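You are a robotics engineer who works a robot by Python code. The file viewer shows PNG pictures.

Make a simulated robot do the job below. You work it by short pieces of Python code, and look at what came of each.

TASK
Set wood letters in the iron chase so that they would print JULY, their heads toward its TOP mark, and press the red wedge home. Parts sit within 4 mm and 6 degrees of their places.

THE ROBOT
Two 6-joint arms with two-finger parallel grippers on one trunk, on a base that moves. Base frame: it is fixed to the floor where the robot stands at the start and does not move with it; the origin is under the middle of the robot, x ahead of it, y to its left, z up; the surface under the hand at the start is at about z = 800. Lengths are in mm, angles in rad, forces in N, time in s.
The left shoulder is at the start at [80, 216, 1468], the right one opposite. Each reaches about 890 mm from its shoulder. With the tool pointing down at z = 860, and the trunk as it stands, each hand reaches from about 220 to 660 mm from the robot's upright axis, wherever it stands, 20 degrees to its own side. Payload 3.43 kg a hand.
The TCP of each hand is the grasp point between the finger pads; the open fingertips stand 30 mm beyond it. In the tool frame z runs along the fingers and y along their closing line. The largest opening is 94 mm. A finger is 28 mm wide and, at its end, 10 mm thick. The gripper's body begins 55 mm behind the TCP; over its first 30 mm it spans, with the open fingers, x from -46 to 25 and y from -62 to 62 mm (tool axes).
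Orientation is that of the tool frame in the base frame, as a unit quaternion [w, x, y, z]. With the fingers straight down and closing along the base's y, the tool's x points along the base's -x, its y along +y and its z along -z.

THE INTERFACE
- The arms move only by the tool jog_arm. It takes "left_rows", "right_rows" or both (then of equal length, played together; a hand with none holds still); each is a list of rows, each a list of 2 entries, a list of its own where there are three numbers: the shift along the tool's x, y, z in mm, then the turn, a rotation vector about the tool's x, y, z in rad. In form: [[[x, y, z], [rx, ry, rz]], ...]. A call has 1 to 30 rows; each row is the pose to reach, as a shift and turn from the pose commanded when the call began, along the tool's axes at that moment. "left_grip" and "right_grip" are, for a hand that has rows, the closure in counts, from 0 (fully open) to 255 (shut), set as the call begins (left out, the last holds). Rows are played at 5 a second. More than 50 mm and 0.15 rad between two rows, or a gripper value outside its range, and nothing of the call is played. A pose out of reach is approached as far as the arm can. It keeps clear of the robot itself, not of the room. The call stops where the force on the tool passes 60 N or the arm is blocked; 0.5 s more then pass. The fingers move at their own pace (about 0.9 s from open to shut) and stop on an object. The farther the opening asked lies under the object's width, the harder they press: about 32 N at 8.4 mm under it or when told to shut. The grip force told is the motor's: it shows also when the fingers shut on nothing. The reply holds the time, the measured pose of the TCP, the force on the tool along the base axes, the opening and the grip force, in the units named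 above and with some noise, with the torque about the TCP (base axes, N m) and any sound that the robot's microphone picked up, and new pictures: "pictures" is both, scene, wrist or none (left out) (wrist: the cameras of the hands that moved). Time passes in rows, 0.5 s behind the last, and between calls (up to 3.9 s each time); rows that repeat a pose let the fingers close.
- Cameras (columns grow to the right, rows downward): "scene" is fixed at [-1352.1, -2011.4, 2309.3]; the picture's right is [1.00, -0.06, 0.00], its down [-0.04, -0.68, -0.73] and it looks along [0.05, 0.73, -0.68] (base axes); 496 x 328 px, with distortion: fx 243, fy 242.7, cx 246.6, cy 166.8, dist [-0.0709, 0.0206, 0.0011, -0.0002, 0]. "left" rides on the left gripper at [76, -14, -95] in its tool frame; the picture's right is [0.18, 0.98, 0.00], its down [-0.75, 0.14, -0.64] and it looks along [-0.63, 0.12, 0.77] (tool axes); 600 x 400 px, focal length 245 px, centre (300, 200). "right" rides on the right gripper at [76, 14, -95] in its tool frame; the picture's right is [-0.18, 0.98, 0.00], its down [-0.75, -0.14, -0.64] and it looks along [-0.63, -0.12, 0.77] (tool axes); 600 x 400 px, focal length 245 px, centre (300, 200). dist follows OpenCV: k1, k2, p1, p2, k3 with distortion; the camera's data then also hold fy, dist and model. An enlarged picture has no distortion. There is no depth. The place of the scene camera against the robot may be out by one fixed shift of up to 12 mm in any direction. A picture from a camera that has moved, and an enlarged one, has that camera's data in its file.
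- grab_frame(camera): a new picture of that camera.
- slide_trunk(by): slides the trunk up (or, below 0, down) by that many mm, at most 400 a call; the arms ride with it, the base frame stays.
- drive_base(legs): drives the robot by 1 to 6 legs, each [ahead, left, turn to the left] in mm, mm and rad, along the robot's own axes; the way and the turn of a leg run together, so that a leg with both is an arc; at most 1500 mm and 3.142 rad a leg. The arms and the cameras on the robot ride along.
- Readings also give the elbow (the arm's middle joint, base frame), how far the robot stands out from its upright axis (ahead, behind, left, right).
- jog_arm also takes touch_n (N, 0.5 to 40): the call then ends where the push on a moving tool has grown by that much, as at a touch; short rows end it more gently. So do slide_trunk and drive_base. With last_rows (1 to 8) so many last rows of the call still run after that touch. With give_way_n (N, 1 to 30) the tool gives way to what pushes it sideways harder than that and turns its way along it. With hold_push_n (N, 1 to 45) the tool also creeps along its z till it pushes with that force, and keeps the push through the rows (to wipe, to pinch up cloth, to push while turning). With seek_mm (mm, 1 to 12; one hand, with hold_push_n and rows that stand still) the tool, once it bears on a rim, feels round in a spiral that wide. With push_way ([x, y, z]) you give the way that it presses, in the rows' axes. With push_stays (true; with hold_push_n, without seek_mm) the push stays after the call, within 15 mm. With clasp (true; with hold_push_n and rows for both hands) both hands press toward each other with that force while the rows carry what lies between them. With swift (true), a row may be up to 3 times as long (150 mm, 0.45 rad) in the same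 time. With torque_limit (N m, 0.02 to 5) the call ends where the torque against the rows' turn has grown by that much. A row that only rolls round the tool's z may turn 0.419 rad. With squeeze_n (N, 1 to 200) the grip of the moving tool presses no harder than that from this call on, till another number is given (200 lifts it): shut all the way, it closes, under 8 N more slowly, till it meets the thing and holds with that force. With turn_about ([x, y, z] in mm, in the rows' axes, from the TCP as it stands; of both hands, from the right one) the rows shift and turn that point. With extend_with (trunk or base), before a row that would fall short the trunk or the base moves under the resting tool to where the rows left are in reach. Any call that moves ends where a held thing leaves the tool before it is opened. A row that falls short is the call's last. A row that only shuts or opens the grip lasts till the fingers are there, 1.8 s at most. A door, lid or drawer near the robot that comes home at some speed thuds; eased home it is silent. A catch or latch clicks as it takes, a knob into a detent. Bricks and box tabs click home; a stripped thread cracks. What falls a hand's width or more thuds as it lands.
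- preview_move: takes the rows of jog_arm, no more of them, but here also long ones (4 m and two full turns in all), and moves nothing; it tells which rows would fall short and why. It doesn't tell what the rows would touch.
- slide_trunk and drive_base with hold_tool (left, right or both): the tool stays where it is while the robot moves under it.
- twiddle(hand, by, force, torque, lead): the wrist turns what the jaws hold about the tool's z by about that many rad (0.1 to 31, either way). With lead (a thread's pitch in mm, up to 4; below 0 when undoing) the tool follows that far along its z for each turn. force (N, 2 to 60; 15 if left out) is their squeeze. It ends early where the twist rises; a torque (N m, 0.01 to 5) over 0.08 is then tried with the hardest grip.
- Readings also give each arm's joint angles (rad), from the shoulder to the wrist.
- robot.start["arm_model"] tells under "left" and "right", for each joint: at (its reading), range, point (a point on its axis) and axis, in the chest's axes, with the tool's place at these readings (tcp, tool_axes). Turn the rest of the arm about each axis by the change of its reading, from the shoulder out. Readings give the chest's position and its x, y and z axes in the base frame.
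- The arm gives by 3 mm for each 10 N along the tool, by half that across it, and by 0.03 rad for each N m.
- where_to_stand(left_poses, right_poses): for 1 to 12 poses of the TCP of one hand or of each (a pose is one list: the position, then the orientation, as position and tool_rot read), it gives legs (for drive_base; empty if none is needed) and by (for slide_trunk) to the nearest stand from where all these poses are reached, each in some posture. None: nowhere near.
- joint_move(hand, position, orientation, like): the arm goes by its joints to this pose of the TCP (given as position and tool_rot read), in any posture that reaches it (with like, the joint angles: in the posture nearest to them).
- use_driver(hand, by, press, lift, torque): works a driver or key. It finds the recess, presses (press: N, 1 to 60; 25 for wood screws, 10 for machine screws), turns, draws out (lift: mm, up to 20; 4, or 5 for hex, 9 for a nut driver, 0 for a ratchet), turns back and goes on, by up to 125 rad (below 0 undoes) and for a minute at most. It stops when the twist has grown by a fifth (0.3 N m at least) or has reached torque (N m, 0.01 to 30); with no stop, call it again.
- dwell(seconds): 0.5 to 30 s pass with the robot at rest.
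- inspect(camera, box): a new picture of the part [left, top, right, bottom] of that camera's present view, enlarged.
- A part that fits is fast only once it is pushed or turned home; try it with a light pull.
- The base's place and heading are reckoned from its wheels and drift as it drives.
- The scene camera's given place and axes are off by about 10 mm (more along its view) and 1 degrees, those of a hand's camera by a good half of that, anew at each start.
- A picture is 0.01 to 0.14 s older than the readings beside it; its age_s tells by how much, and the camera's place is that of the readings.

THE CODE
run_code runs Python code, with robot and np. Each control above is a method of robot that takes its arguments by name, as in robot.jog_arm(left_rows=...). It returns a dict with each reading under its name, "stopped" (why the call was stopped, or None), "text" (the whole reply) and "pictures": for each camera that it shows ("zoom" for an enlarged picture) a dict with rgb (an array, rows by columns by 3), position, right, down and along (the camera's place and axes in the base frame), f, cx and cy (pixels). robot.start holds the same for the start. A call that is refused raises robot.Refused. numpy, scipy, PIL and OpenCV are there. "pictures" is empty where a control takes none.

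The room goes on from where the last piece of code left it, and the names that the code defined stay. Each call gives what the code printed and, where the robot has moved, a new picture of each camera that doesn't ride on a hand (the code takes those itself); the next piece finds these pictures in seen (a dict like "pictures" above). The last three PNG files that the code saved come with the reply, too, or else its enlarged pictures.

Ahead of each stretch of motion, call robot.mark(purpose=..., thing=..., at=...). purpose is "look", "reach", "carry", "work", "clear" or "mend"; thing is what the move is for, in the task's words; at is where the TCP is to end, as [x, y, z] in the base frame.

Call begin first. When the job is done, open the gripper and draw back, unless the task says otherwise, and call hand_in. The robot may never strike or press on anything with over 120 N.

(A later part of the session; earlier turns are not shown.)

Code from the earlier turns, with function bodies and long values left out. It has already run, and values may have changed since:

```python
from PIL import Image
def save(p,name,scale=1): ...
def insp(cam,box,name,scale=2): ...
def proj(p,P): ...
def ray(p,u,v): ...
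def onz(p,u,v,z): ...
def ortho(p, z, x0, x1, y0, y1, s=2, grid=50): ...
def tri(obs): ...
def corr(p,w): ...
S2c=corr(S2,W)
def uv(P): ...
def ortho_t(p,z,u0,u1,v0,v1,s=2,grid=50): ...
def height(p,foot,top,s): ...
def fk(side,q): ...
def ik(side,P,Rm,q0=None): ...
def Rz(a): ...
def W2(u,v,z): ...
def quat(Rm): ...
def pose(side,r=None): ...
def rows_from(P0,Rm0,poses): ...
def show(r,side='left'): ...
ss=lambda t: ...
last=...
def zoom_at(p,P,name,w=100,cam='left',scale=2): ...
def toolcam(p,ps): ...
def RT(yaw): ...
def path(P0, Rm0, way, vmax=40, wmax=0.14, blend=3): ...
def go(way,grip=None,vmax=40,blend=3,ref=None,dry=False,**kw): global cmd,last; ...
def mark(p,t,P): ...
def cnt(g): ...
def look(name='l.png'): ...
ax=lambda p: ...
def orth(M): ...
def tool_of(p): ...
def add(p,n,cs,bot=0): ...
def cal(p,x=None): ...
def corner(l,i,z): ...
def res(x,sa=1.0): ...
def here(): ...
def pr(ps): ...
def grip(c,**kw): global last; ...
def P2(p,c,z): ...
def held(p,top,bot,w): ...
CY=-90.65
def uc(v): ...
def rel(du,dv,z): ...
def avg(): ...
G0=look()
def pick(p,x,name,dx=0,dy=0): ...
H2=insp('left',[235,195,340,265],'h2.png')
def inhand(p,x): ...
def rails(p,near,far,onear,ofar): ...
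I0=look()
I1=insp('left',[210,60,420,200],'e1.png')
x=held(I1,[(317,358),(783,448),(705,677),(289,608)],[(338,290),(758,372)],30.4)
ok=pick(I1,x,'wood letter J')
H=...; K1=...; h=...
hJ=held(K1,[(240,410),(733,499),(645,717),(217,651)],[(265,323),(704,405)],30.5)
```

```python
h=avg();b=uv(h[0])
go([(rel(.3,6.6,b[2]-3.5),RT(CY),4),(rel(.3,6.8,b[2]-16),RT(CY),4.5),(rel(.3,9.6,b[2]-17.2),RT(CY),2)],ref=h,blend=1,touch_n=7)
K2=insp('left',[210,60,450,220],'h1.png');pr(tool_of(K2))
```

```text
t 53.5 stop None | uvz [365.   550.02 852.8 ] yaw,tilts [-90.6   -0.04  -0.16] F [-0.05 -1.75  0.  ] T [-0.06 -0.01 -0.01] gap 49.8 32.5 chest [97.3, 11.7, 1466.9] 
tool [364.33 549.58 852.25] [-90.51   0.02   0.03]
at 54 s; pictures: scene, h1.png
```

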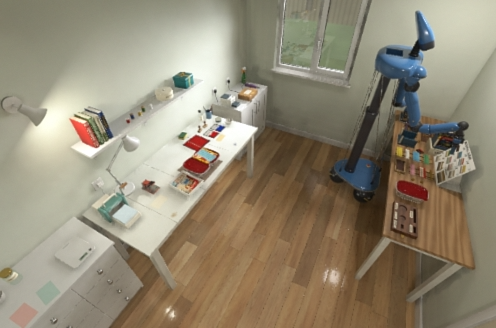

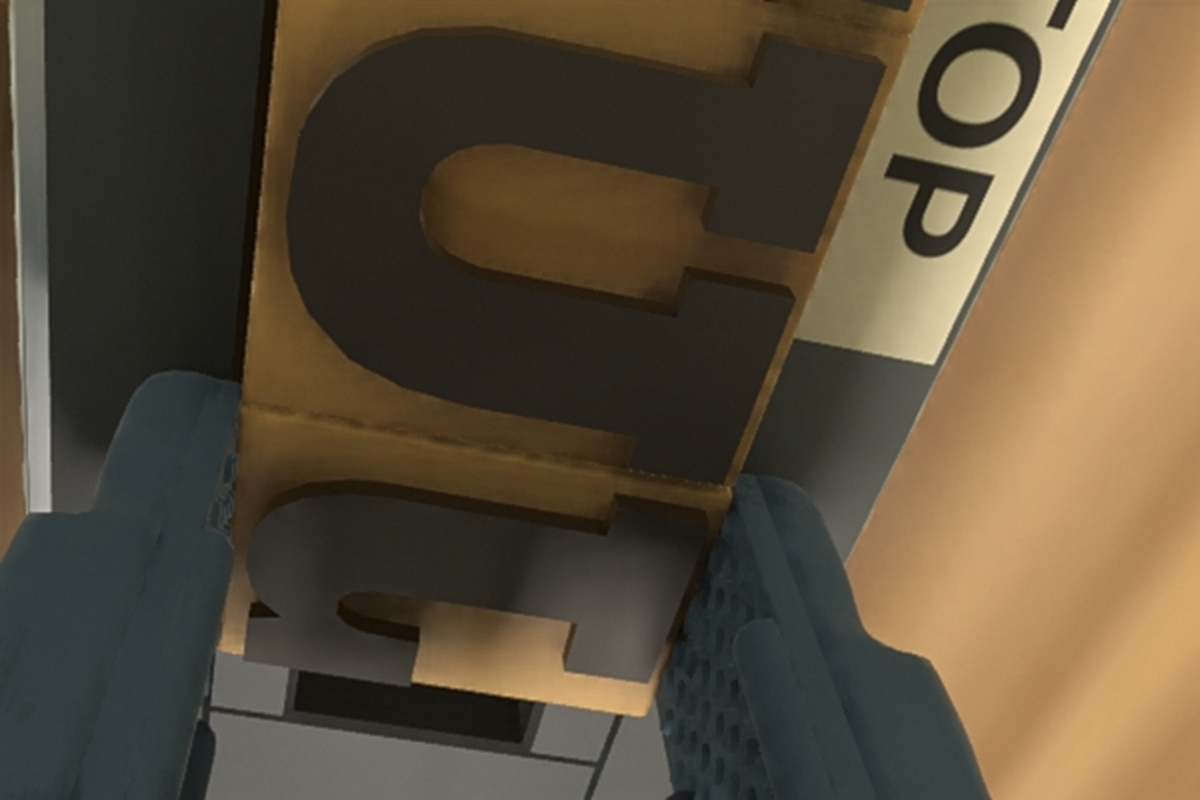

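```python
S8=insp('scene',[385,100,475,170],'s4.png',3)
im=ortho_t(S2c,832,440,600,-110,60,6,20);Image.fromarray(im).save('o.png')
for z in(826,832,838):
    c=np.array([uv(onz(S2c,a/2.5,b/2.5,z)) for a,b in((311,442),(357,433),(430,491),(382,503))]);print(z,c[:,:2].round(1).tolist(),c.mean(0),np.linalg.norm(c-np.roll(c,-1,0),axis=1))
c=np.array([uv(onz(S2c,a/2.5,b/2.5,815)) for a,b in((220,457),(359,572),(481,547))]);print(c,np.degrees(np.arctan2(*(c[1]-c[0])[1::-1])),np.degrees(np.arctan2(*(c[2]-c[1])[1::-1])))
Rr=robot.grab_frame(camera='right')['pictures']['right'];save(Rr,'r.png',2)
print('slot',[P2(K2,c,820.2) for c in((294,711),(523,743))]);inhand(K2,hJ)
```

```text
826 [[499.3, -4.4], [512.1, 7.0], [531.3, -15.1], [518.1, -28.3]] [515.21 -10.2  826.  ] [17.11 29.34 18.69 30.4 ]
832 [[496.5, -14.1], [509.2, -2.8], [528.4, -24.8], [515.2, -38.0]] [512.35 -19.93 832.  ] [17.04 29.22 18.62 30.28]
838 [[493.7, -23.9], [506.4, -12.6], [525.5, -34.5], [512.4, -47.6]] [509.5  -29.67 838.  ] [16.97 29.1  18.54 30.16]
[[479.12  -7.57 815.  ]
 [516.25 -51.45 815.  ]
 [549.8  -21.14 815.  ]] -49.764745661981806 42.09730699032731
slot [array([348.  , 518.46, 820.2 ]), array([378.35, 518.56, 820.2 ])]
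block foot [[338.9, 565.9, 811.9], [389.1, 565.5, 811.9], [388.9, 535.0, 811.8], [338.7, 535.4, 811.9]] mid [363.91 550.45 811.86]
at 54 s; pictures: s4.png, o.png, r.png
```

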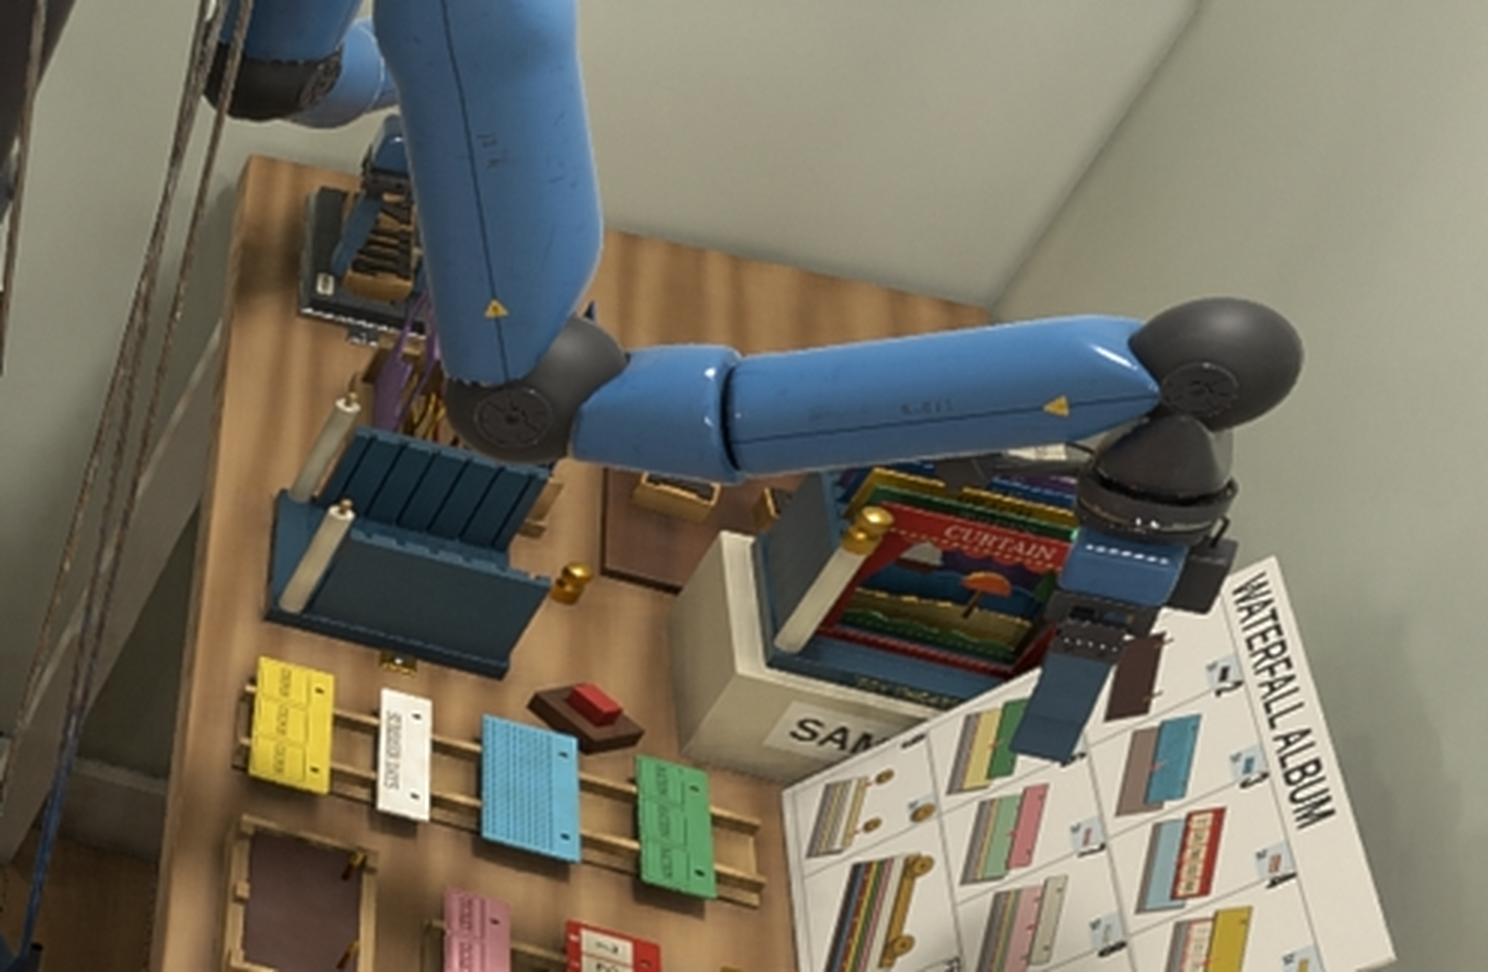

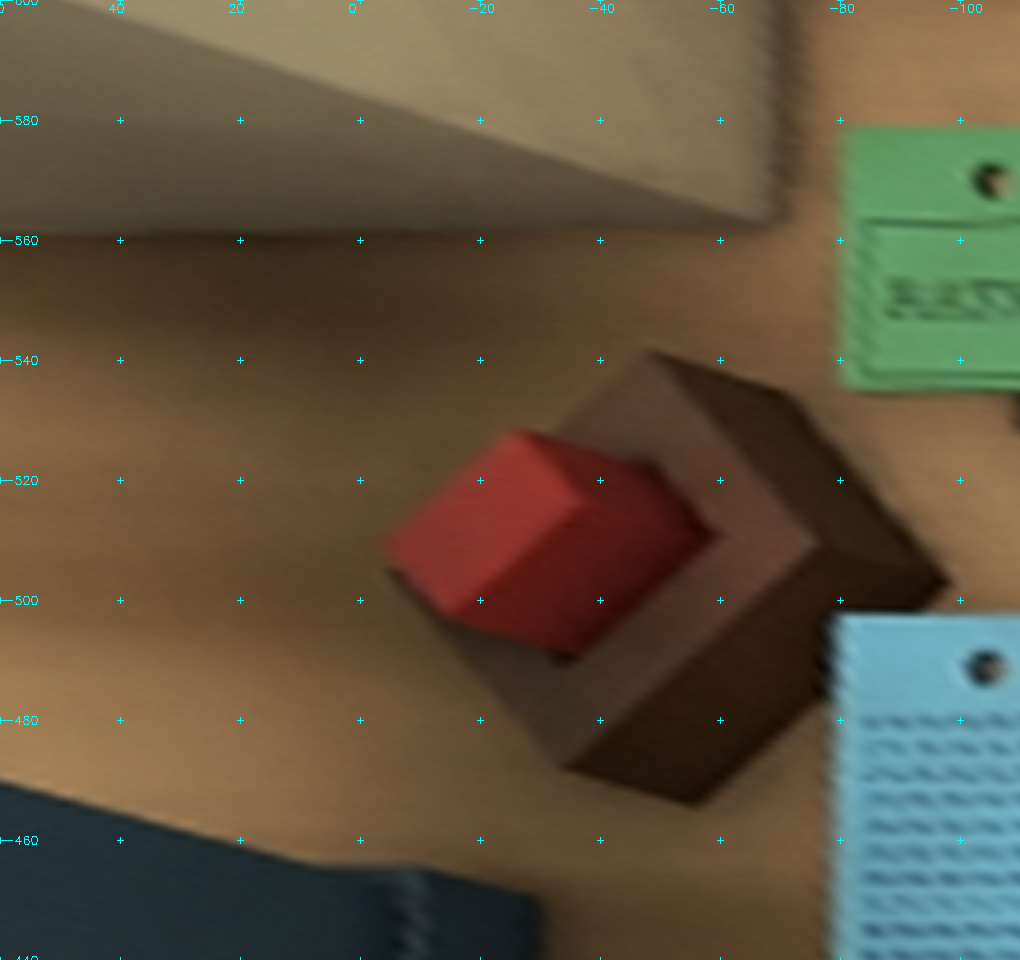

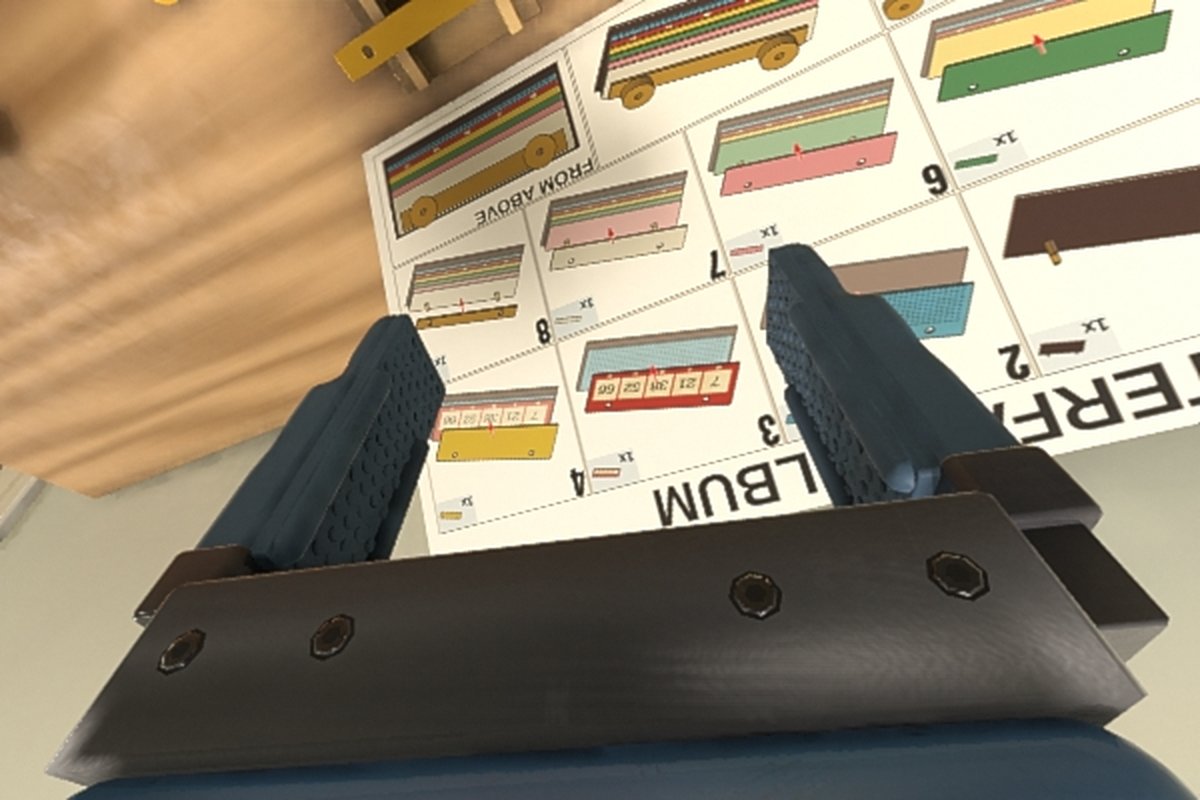

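```python
q=toolcam(cal(H),tool_of(H));print('rail',[onz(q,a/2,b/2,-55) for a,b in((215,520),(1015,605))])
g=cal(G0);F=onz(g,240/2,250/2,800);print('stage foot',uv(F));T=onz(g,205/2,300/2,812);print(uv(T),[(z,(proj(g,np.r_[T[:2],z])*2).round(0).tolist()) for z in(880,890,900,910)],(32,430))
print([uv(onz(g,197/2,510/2,z)) for z in(880,890,900)])
h=avg();b=uv(h[0])
mark('clear','wood letter J',rel(0,0,890))
grip(cnt(56))
mark('reach','red wedge',W2(516,-16,847))
go([(rel(0,0,895),RT(CY),24),(W2(470,490,985),RT(-65)),(W2(505,150,985),RT(10)),(W2(510,-10,980),RT(38)),(W2(512,-20,945),RT(41),22)],vmax=46,ref=h)
M=look();pr(tool_of(M))
M1=zoom_at(cal(M),W2(510,-22,826),'m1.png',120)
```

```text
rail [array([ 19.87, -49.85, -55.  ]), array([ 20.8 ,  52.76, -55.  ])]
stage foot [464.16 179.82 800.  ]
[459.75 161.49 812.  ] [(880, [42.0, 426.0]), (890, [7.0, 453.0]), (900, [-34.0, 485.0]), (910, [-81.0, 521.0])] (32, 430)
[array([495.69, 141.19, 880.  ]), array([501.07, 158.81, 890.  ]), array([506.45, 176.44, 900.  ])]
t 54.3 stop None | uvz [364.15 551.94 851.6 ] yaw,tilts [-90.6   0.   -0. ] F [ 0.92 -0.4   0.6 ] T [-0.03  0.02  0.  ] gap 55.5 0.1 chest [97.2, 13.2, 1466.5] 
t 59.4 stop None | uvz [511.05 -20.23 944.6 ] yaw,tilts [40.99  0.04  0.25] F [-0.08 -0.27 -1.1 ] T [ 0.03 -0.02 -0.03] gap 55.5 0.0 chest [97.5, 11.3, 1468.3] 
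tool [512.79 -21.78 942.7 ] [40.97  0.01  0.1 ]
at 59 s; pictures: scene, l.png, m1.png
```

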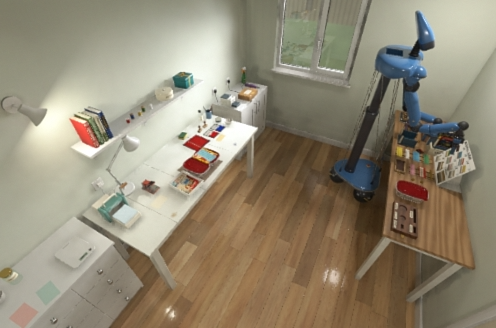

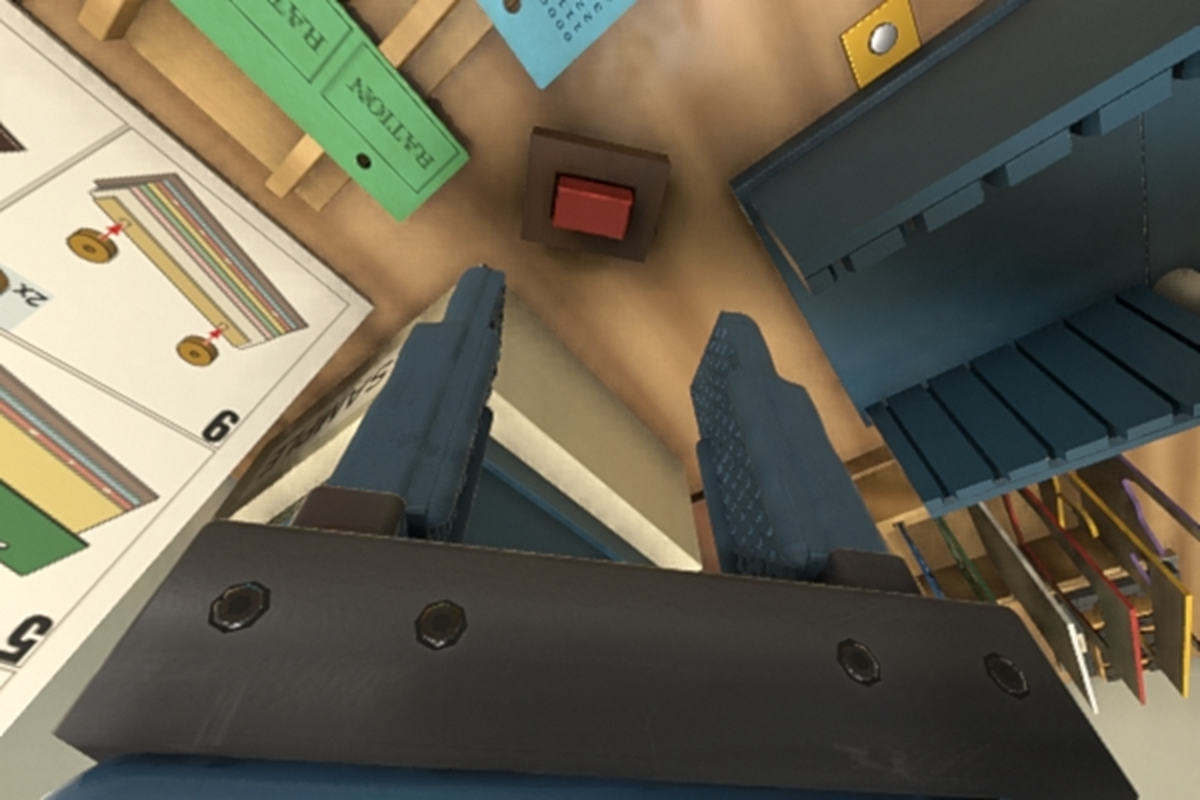

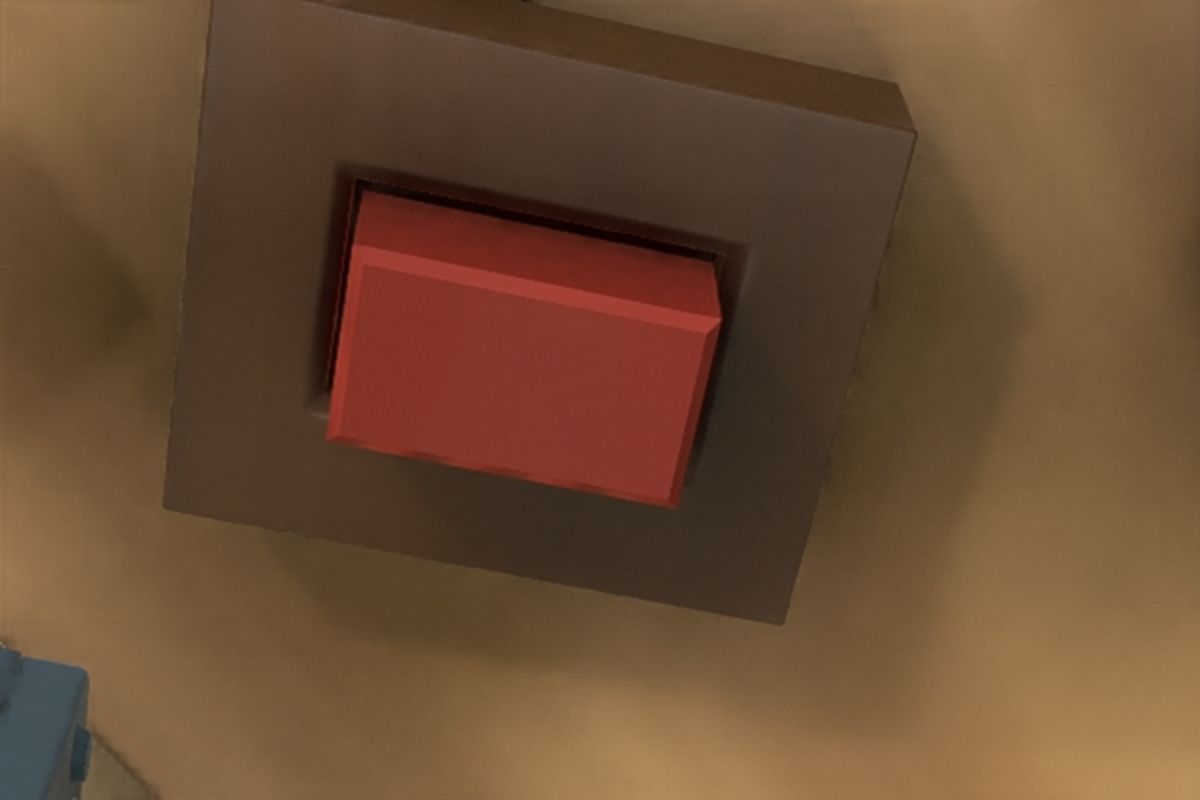

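```python
m1=cal(M1);F=onz(m1,449,41.5,800);print('holder',uv(F),[(z,(proj(m1,np.r_[F[:2],z])*2).round(0).tolist()) for z in(812,814,816,818)],(918,131))
for z in(826,829,832):
    c=np.array([P2(M1,k,z) for k in((352,243),(722,319),(677,508),(326,439))]);d=c[1]-c[0]+c[2]-c[3];print(z,c.mean(0),np.linalg.norm(c-np.roll(c,-1,0),axis=1),np.degrees(np.arctan2(d[1],d[0]))-90)
print('stage corner',P2(M,(810,295),883),P2(M,(730,183),812),'box corner',P2(M,(480,385),885))
# heights from the scene picture
for t,b_ in(((359,572),(338,604)),((481,547),(460,582)),((220,457),(199,488)),((382,503),(362,535))):
    T=onz(S2c,t[0]/2.5,t[1]/2.5,820);hs=np.arange(5,25,.25);e=np.linalg.norm(proj(S2c,T-np.outer(hs,[0,0,1]))*2.5-b_,axis=1);print(hs[e.argmin()],e.min())
```

```text
holder [478.41 -20.89 800.  ] [(812, [913.0, 120.0]), (814, [916.0, 127.0]), (816, [919.0, 134.0]), (818, [921.0, 140.0])] (918, 131)
826 [514.23 -27.9  826.  ] [30.46 16.12 30.33 16.07] 40.841808220073915
829 [513.55 -28.69 829.  ] [30.02 15.88 29.89 15.84] 40.84180822007389
832 [512.87 -29.48 832.  ] [29.58 15.65 29.44 15.6 ] 40.8418082200738
stage corner [460.46  22.84 883.  ] [462.93   1.62 812.  ] box corner [574.48 -19.3  885.  ]
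12.75 0.0789302490018797
13.5 1.932525444434903
12.75 1.3094841434129814
12.5 0.7624082697297966
at 59 s; pictures: none, as the robot has not moved
```

```python
mark('reach','red wedge',W2(520.4,-22.6,847.5))
go([(W2(520.4,-22.6,905),RT(40.8),25),(W2(520.4,-22.6,868),RT(40.8),20)],grip=cnt(41),ref=here(),blend=2)
M=look();pr(tool_of(M))
M2=insp('left',[225,80,405,200],'m1.png')
```

```text
t 60.6 stop None | uvz [518.83 -19.98 867.1 ] yaw,tilts [40.88  0.03 -0.16] F [-0.46  0.2   0.1 ] T [-0.    0.02  0.04] gap 40.6 0.0 chest [97.4, 11.3, 1468.3] 
tool [519.46 -19.21 868.87] [40.95 -0.05 -0.17]
at 61 s; pictures: scene, l.png, m1.png
```

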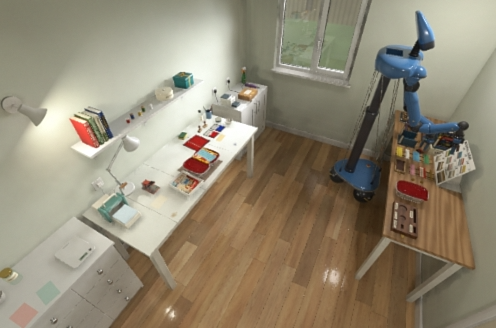

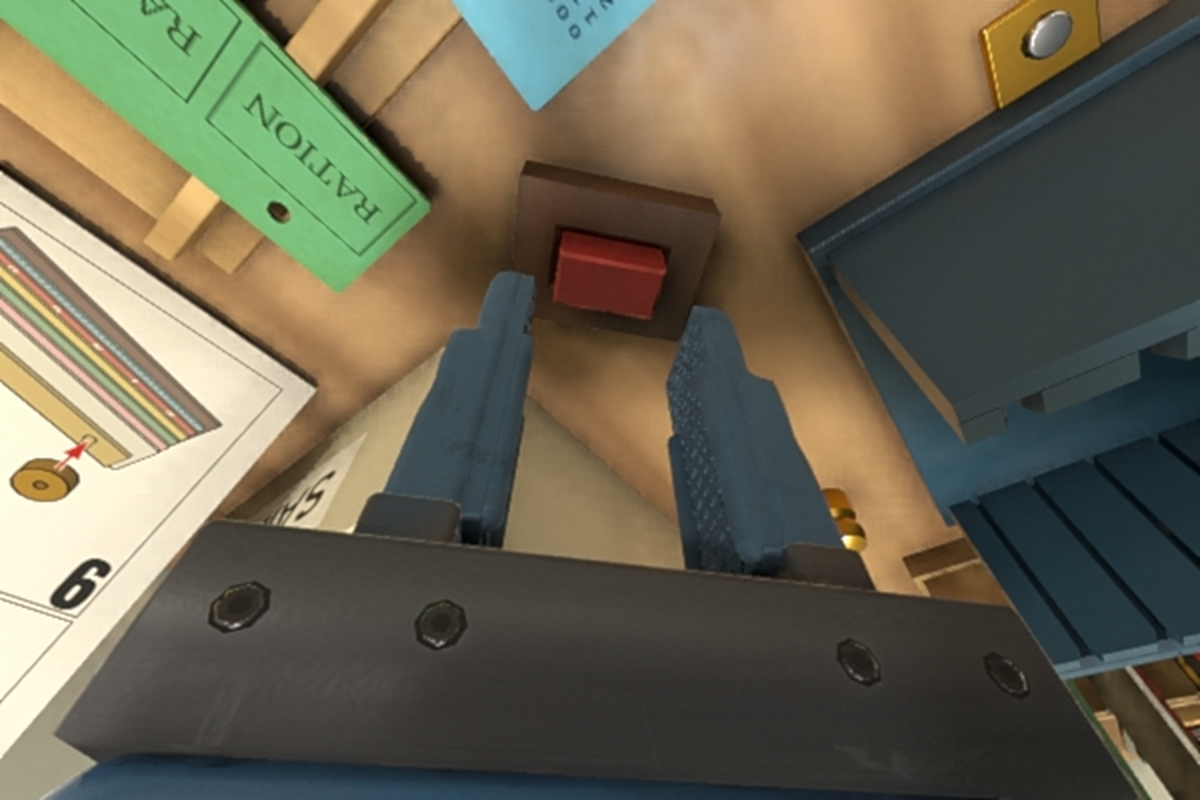

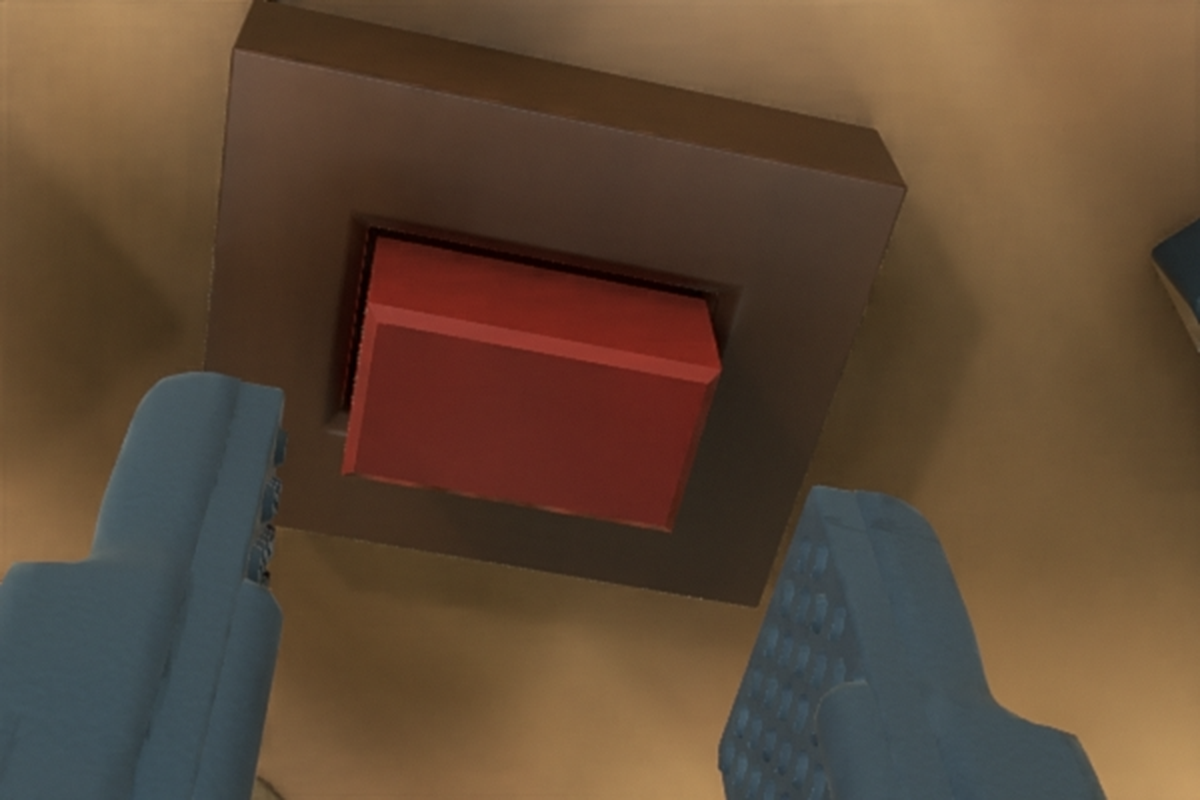

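```python
wc=((366,303),(722,369),(671,533),(341,474))
for z in(826,827,828,829):
    c=np.array([P2(M2,k,z) for k in wc]);d=c[1]-c[0]+c[2]-c[3];P,Rm=tool_of(M2)
    print(z,c.mean(0),np.linalg.norm(c-np.roll(c,-1,0),axis=1),np.degrees(np.arctan2(d[1],d[0]))-90,Rm.T@(W2(*c.mean(0))-P))
for z in(813,815,817):
    print(z,np.linalg.norm(P2(M1,(918,131),z)-P2(M1,(784,626),z)),np.linalg.norm(P2(M2,(907,187),z)-P2(M2,(758,608),z)),np.linalg.norm(P2(M1,(162,507),z)-P2(M1,(784,626),z)),np.linalg.norm(P2(M2,(907,187),z)-P2(M2,(233,49),z)))
```

```text
826 [513.73 -25.56 826.  ] [30.87 16.49 30.69 16.28] 40.99425948044848 [ 8.44 -0.91 42.88]
827 [513.43 -25.96 827.  ] [30.64 16.37 30.46 16.16] 40.99425948044856 [ 8.93 -1.03 41.88]
828 [513.13 -26.37 828.  ] [30.4  16.24 30.23 16.04] 40.994259480448505 [ 9.42 -1.14 40.88]
829 [512.83 -26.78 829.  ] [30.17 16.12 30.   15.91] 40.99425948044848 [ 9.92 -1.25 39.88]
813 44.18293718168822 44.64943831176409 58.513275526104415 59.09710332619597
815 43.77856168576998 44.03326508922549 57.977744474572624 58.28154877554436
817 43.374186189851706 43.41709186668686 57.442213423040904 57.46599422489271
at 61 s; pictures: none, as the robot has not moved
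```

```python
P,Rm=tool_of(M2);T=P+Rm@[1.6,-.85,0]-[0,0,19.7]
ok=go([(np.r_[T[:2],T[2]+12],RT(41),8),(T,RT(41),7)],ref=(P,Rm),blend=1.5)
if ok:
    grip(255)
    M3=insp('left',[225,90,405,210],'m1.png')
```

```text
t 61.7 stop None | uvz [517.11 -18.77 849.3 ] yaw,tilts [40.88  0.03 -0.16] F [ 0.15 -0.26  0.4 ] T [ 0.01 -0.    0.03] gap 40.6 0.1 chest [97.5, 11.3, 1468.3] 
t 62.5 stop None | uvz [517.28 -20.5  850.2 ] yaw,tilts [40.88  0.03 -0.16] F [-0.81  0.    0.1 ] T [0.01 0.02 0.02] gap 29.1 31.9 chest [97.4, 11.4, 1468.3]
at 63 s; pictures: scene, m1.png
```

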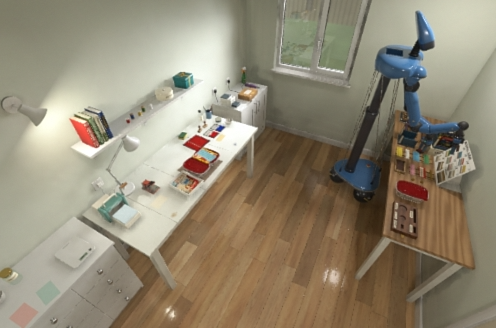

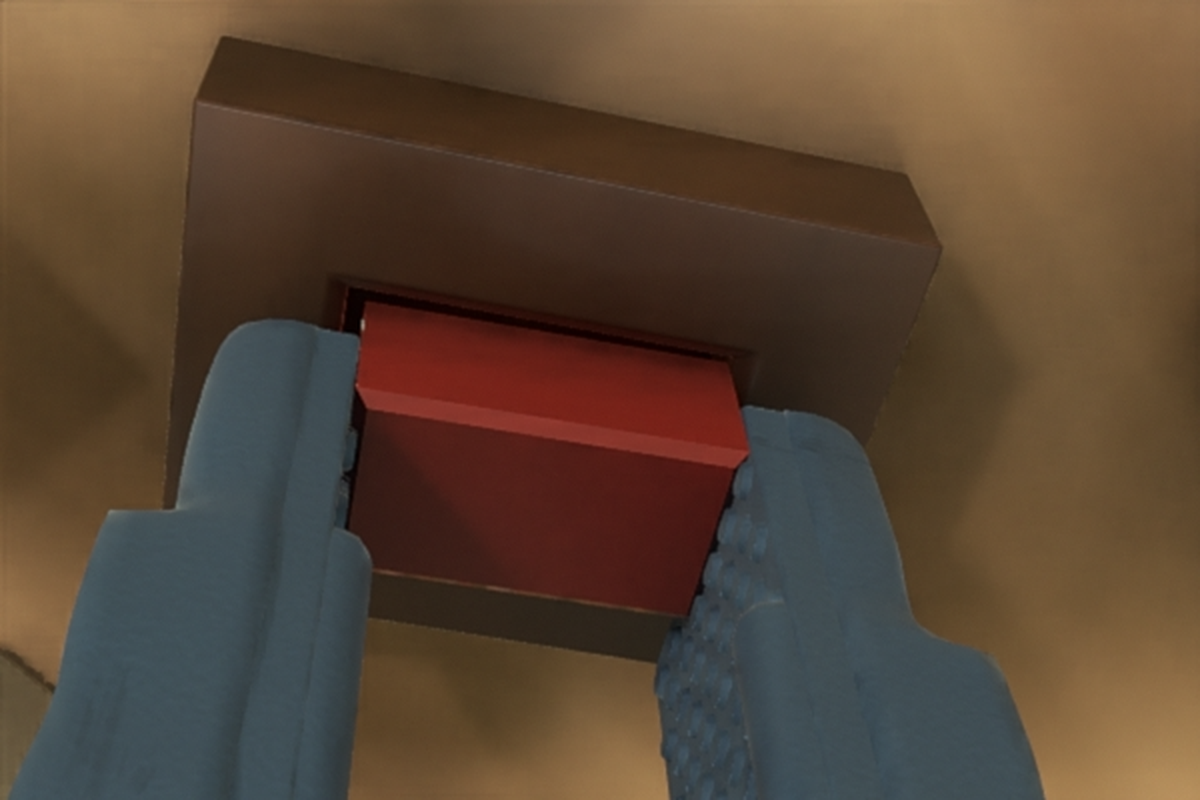

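```python
q=toolcam(cal(M3),tool_of(M3))
for z in(19,20,21,22):
    a,b_,c=[onz(q,k[0]/2,k[1]/2,z) for k in((355,383),(750,453),(686,619))];print(z,a,b_,c,np.linalg.norm(a-b_))
h=avg();b=uv(h[0])
mark('carry','red wedge',W2(363.7,518.4,866))
go([(rel(0,0,885),RT(41),16),(rel(0,0,995),RT(41),40),(W2(520,150,995),RT(10)),(W2(510,455,990),RT(-62)),(W2(372,520,950),RT(CY)),(W2(364.5,518,890),RT(CY),20)],vmax=46,ref=h)
N0=look();pr(tool_of(N0))
N1=insp('left',[220,80,400,200],'m1.png')
```

```text
19 [ 15.75 -15.46  19.  ] [15.74 14.47 19.  ] [-0.05 13.81 19.  ] 29.927058603064697
20 [ 15.21 -15.45  20.  ] [15.2  14.75 20.  ] [-0.73 14.09 20.  ] 30.20435670098632
21 [ 14.67 -15.45  21.  ] [14.67 15.03 21.  ] [-1.41 14.36 21.  ] 30.481654798907947
22 [ 14.14 -15.45  22.  ] [14.13 15.31 22.  ] [-2.09 14.64 22.  ] 30.758952896829566
t 68.3 stop None | uvz [366.72 517.23 892.6 ] yaw,tilts [-90.85  -0.02   0.26] F [-1.49 -0.61 -0.5 ] T [ 0.04 -0.03  0.01] gap 29.1 32.1 chest [97.5, 11.5, 1468.3] 
tool [365.76 516.43 891.82] [-90.93   0.09   0.43]
at 68 s; pictures: scene, l.png, m1.png
```

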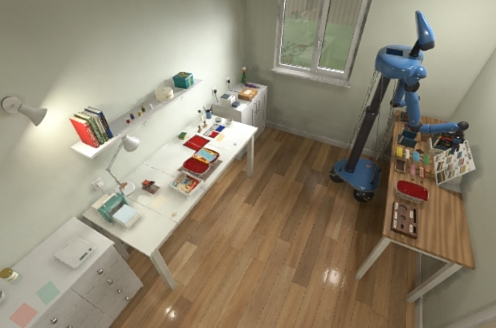

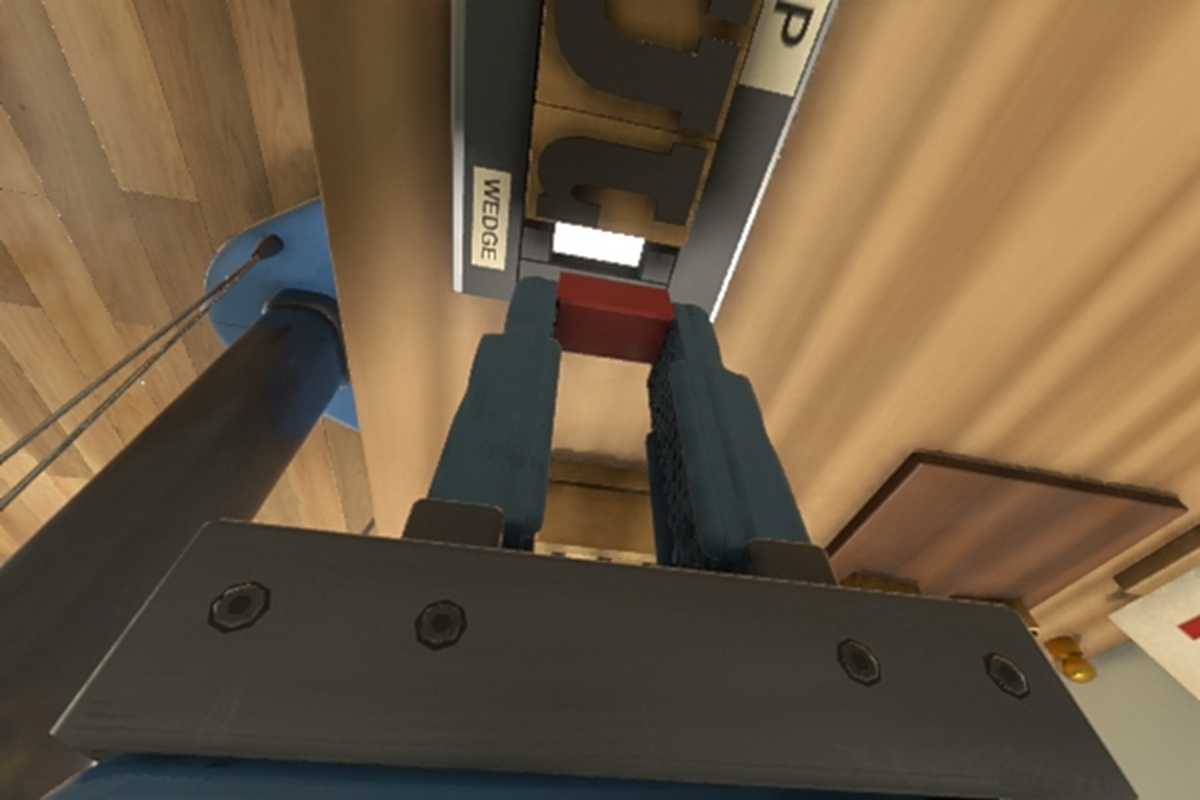

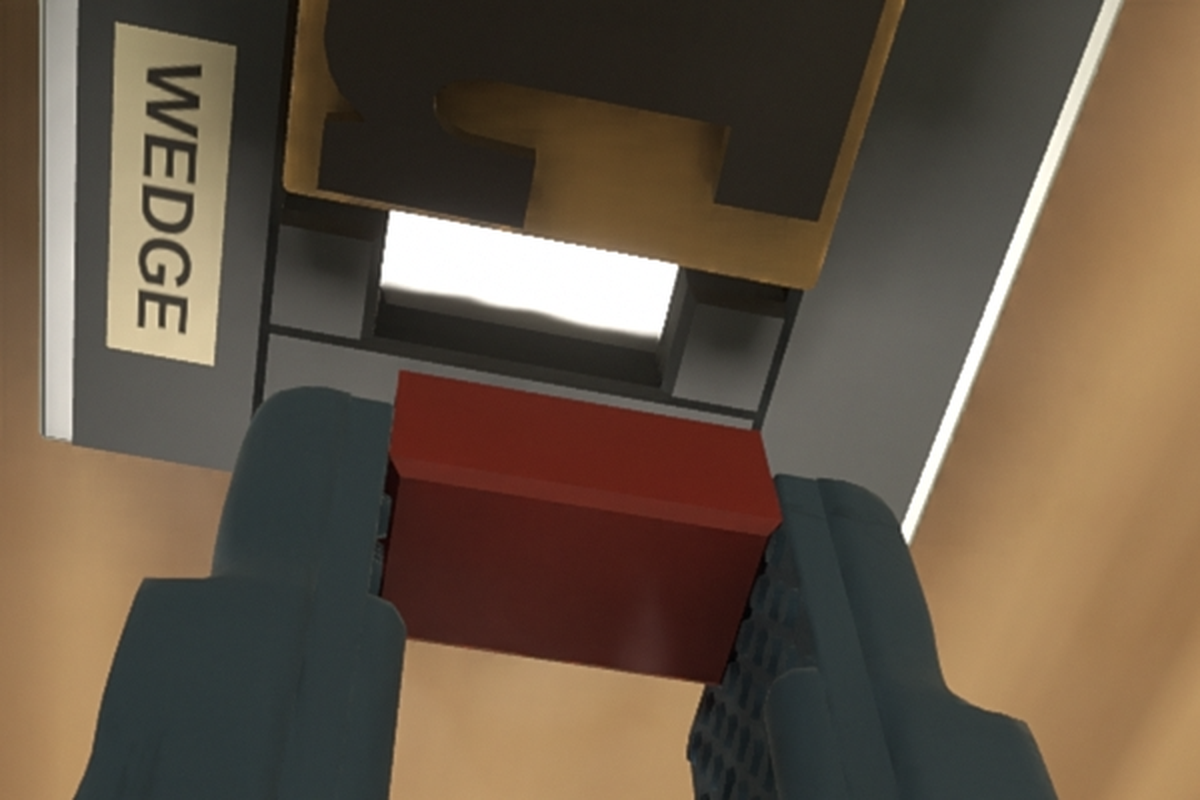

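```python
S9=insp('scene',[398,106,422,122],'s9.png',2.5)
S10=insp('scene',[410,136,446,160],'s10.png',2)
q=toolcam(cal(N1),tool_of(N1))
for z in(19,20):
    a,b_,c=[onz(q,k[0]/2,k[1]/2,z) for k in((388,451),(783,521),(720,685))];print(z,a,b_,c,np.linalg.norm(a-b_))
for z in(29,31,33,35):
    a,b_=[onz(q,k[0]/2,k[1]/2,z) for k in((400,369),(762,432))];print(z,a,b_,np.linalg.norm(a-b_))
for z in(830,831,832,833):print('J',P2(N1,(283,191),z),P2(N1,(814,291),z))
for zt in(820,821,822): print(zt,'wall',[P2(N1,c,zt-1.5)[:2] for c in((375,335),(660,386))],'flat',[P2(N1,c,zt)[:2] for c in((374,239),(359,339),(695,302),(672,397))],'outer',P2(N1,(73,444),zt),P2(N1,(905,520),zt))
P,Rm=tool_of(N1);print([uv(P+Rm@k) for k in([15.7,-15.4,32],[15.7,14.5,32],[-.2,14.5,32],[-.2,-15.4,32])])
```

```text
19 [ 15.63 -15.47  19.  ] [15.62 14.48 19.  ] [ 0.02 13.85 19.  ] 29.945378968296417
20 [ 15.09 -15.47  20.  ] [15.08 14.76 20.  ] [-0.66 14.12 20.  ] 30.222846819032686
29 [ 17.36 -15.49  29.  ] [17.64 13.34 29.  ] 28.827527494829035
31 [ 16.41 -15.48  31.  ] [16.69 13.83 31.  ] 29.31644546827583
33 [ 15.46 -15.47  33.  ] [15.75 14.33 33.  ] 29.80536344172263
35 [ 14.51 -15.47  35.  ] [14.8  14.82 35.  ] 30.294281415169426
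J [337.55 534.19 830.  ] [388.14 533.73 830.  ]
J [337.64 534.55 831.  ] [387.89 534.1  831.  ]
J [337.73 534.92 832.  ] [387.65 534.47 832.  ]
J [337.82 535.28 833.  ] [387.41 534.84 833.  ]
820 wall [array([347.18, 516.76]), array([377.75, 516.49])] flat [array([345.95, 527.39]), array([345.63, 516.7 ]), array([378.95, 526.76]), array([379.04, 516.17])] outer [316.45 499.27 820.  ] [408.09 506.38 820.  ]
821 wall [array([347.2, 517.2]), array([377.59, 516.94])] flat [array([345.98, 527.78]), array([345.67, 517.15]), array([378.78, 527.15]), array([378.87, 516.62])] outer [316.67 499.83 821.  ] [407.73 506.89 821.  ]
822 wall [array([347.23, 517.65]), array([377.43, 517.39])] flat [array([346.01, 528.16]), array([345.7, 517.6]), array([378.61, 527.54]), array([378.7 , 517.08])] outer [316.88 500.39 822.  ] [407.38 507.41 822.  ]
[array([350.57, 532.61, 859.96]), array([380.46, 532.13, 859.91]), array([380.2 , 516.23, 859.79]), array([350.31, 516.71, 859.84])]
at 68 s; pictures: s9.png, s10.png
```

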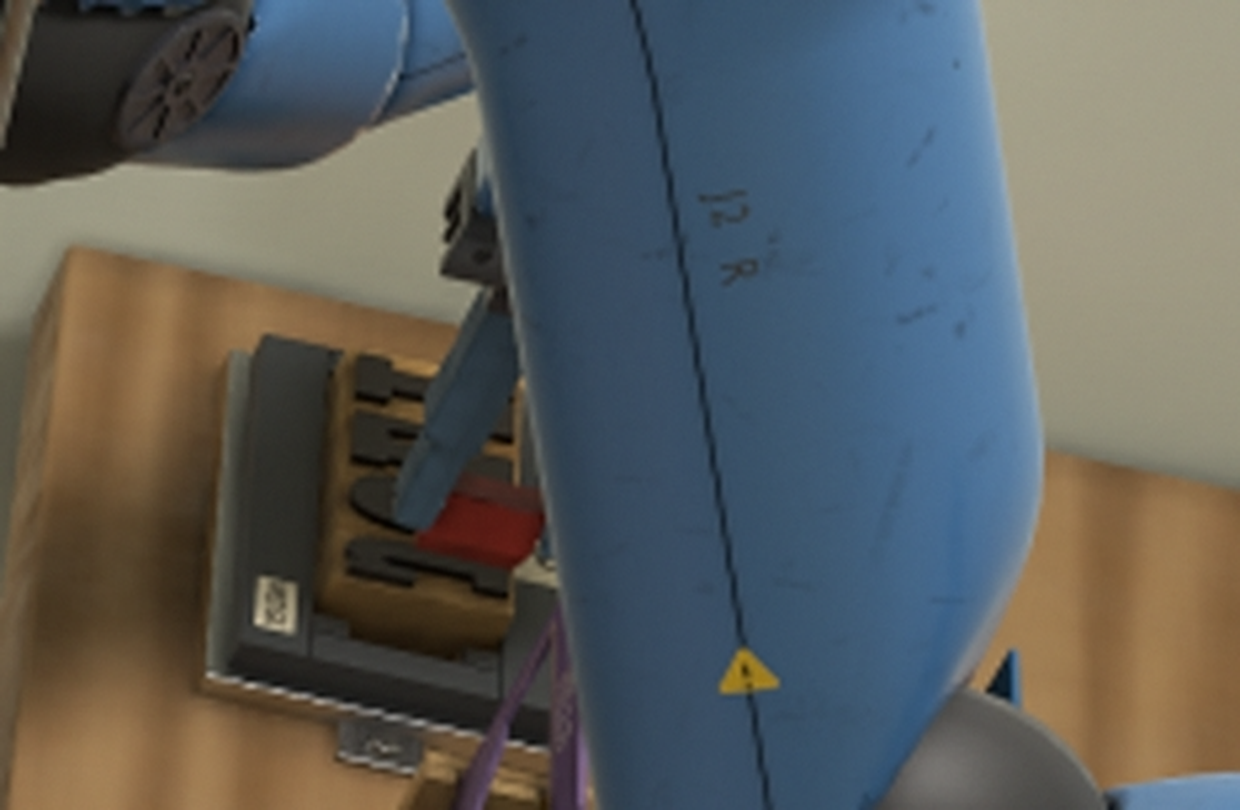

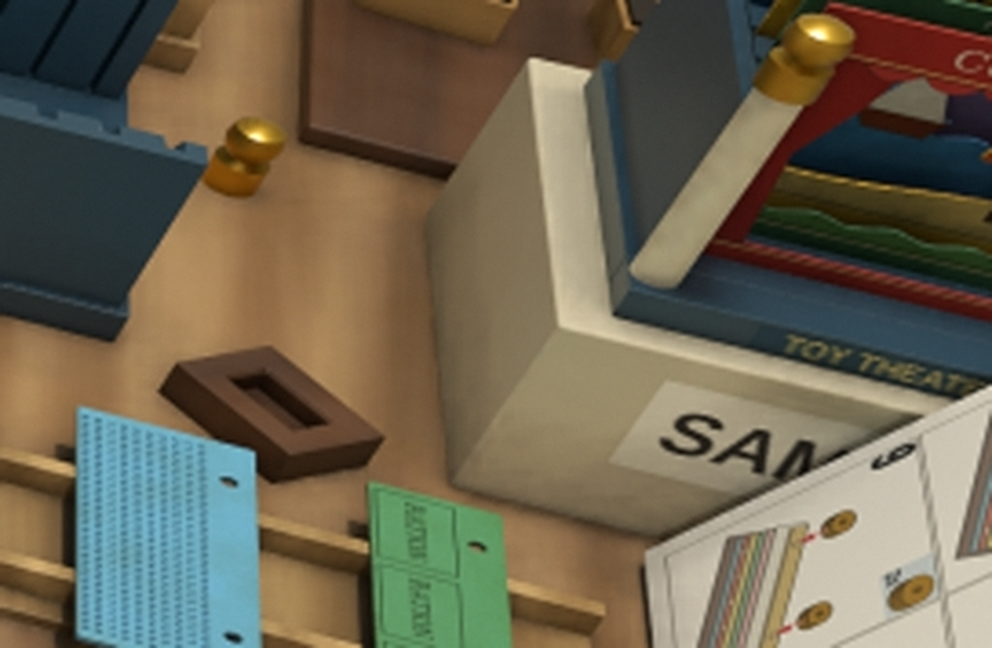

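```python
mark('carry','red wedge',W2(362.8,518.2,862))
go([(W2(362.8,518.0,880),RT(CY),7),(W2(362.8,518.0,871),RT(CY),6)],ref=here(),blend=1.5)
N2=insp('left',[220,80,400,200],'m1.png');pr(tool_of(N2))
```

```text
t 69.5 stop None | uvz [363.26 518.27 871.9 ] yaw,tilts [-90.34  -0.2   -0.12] F [-0.14  0.04  0.2 ] T [ 0.01  0.   -0.03] gap 29.1 31.6 chest [97.5, 11.5, 1468.3] 
tool [363.71 517.94 872.32] [-90.33  -0.15  -0.14]
at 70 s; pictures: scene, m1.png
```

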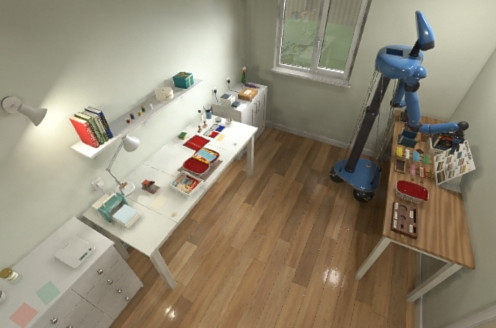

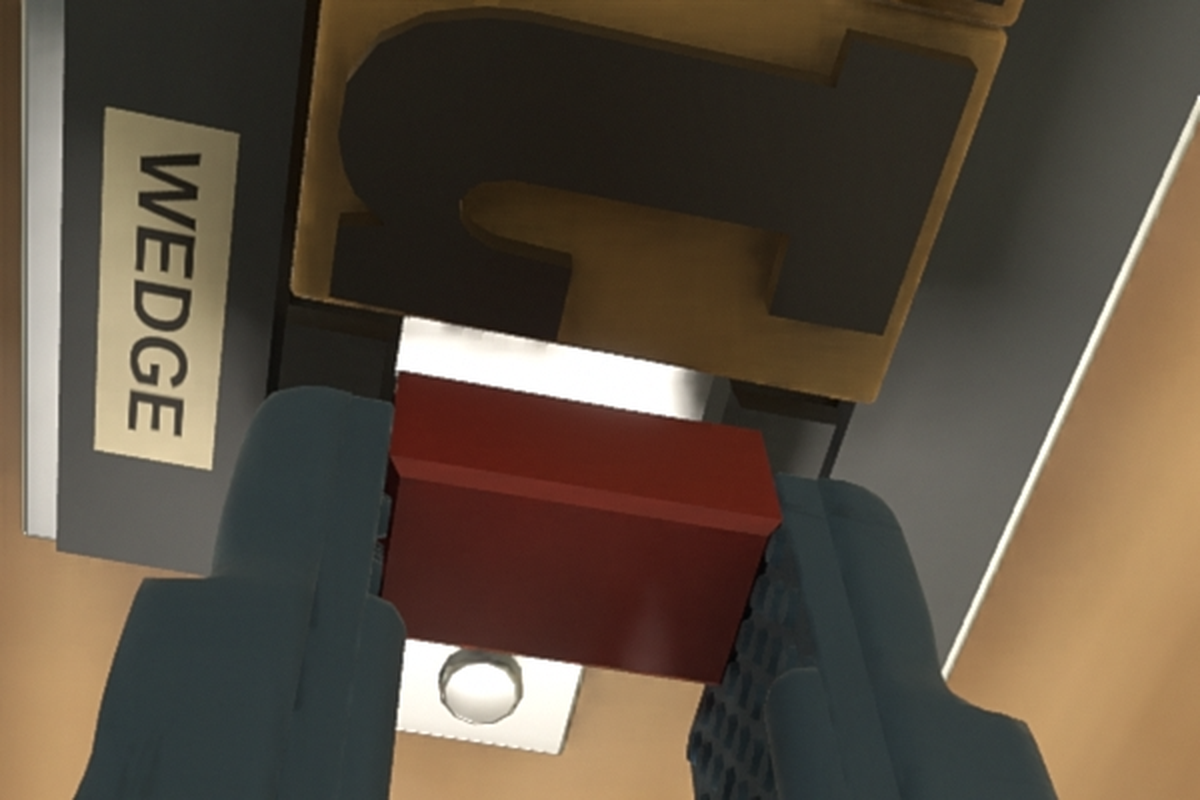

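```python
for z in(831,832,833):print('J',P2(N2,(289,296),z),P2(N2,(873,404),z))
for zt in(821,822,823): print(zt,[P2(N2,c,zt)[:2] for c in((107,107),(240,134),(211,470),(95,449),(57,549))],P2(N2,(945,660),zt),'floor',P2(N2,(403,318),zt-10),P2(N2,(712,377),zt-10))
print('N1',[P2(N1,c,821.5)[:2] for c in((116,22),(237,46),(213,366),(107,346),(73,444))],'floor',P2(N1,(389,211),811.5),P2(N1,(679,265),811.5))
P,Rm=tool_of(N2);print([uv(P+Rm@k) for k in([15.6,-15.45,33],[15.6,14.45,33],[-.2,14.45,33],[-.2,-15.45,33])])
```

```text
J [338.56 534.13 831.  ] [388.95 533.89 831.  ]
J [338.64 534.57 832.  ] [388.63 534.33 832.  ]
J [338.71 535.01 833.  ] [388.32 534.78 833.  ]
821 [array([321.59, 543.05]), array([332.52, 542.93]), array([332.11, 511.04]), array([321.18, 511.21]), array([317.68, 499.4 ])] [408.69 503.11 821.  ] floor [348.06 525.11 811.  ] [378.76 524.77 811.  ]
822 [array([321.78, 543.4 ]), array([332.63, 543.28]), array([332.23, 511.61]), array([321.37, 511.79]), array([317.9 , 500.06])] [408.26 503.74 822.  ] floor [348.06 525.56 812.  ] [378.55 525.22 812.  ]
823 [array([321.97, 543.75]), array([332.75, 543.63]), array([332.34, 512.19]), array([321.56, 512.37]), array([318.11, 500.72])] [407.82 504.38 823.  ] floor [348.06 526.   813.  ] [378.35 525.67 813.  ]
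N1 [array([320.58, 543.63]), array([331.55, 543.53]), array([331.08, 511.74]), array([320.21, 512.  ]), array([316.77, 500.11])] floor [346.86 527.31 811.5 ] [377.78 527.1  811.5 ]
[array([348.43, 533.55, 839.25]), array([378.33, 533.38, 839.32]), array([378.24, 517.58, 839.36]), array([348.34, 517.75, 839.28])]
at 70 s; pictures: none, as the robot has not moved
```

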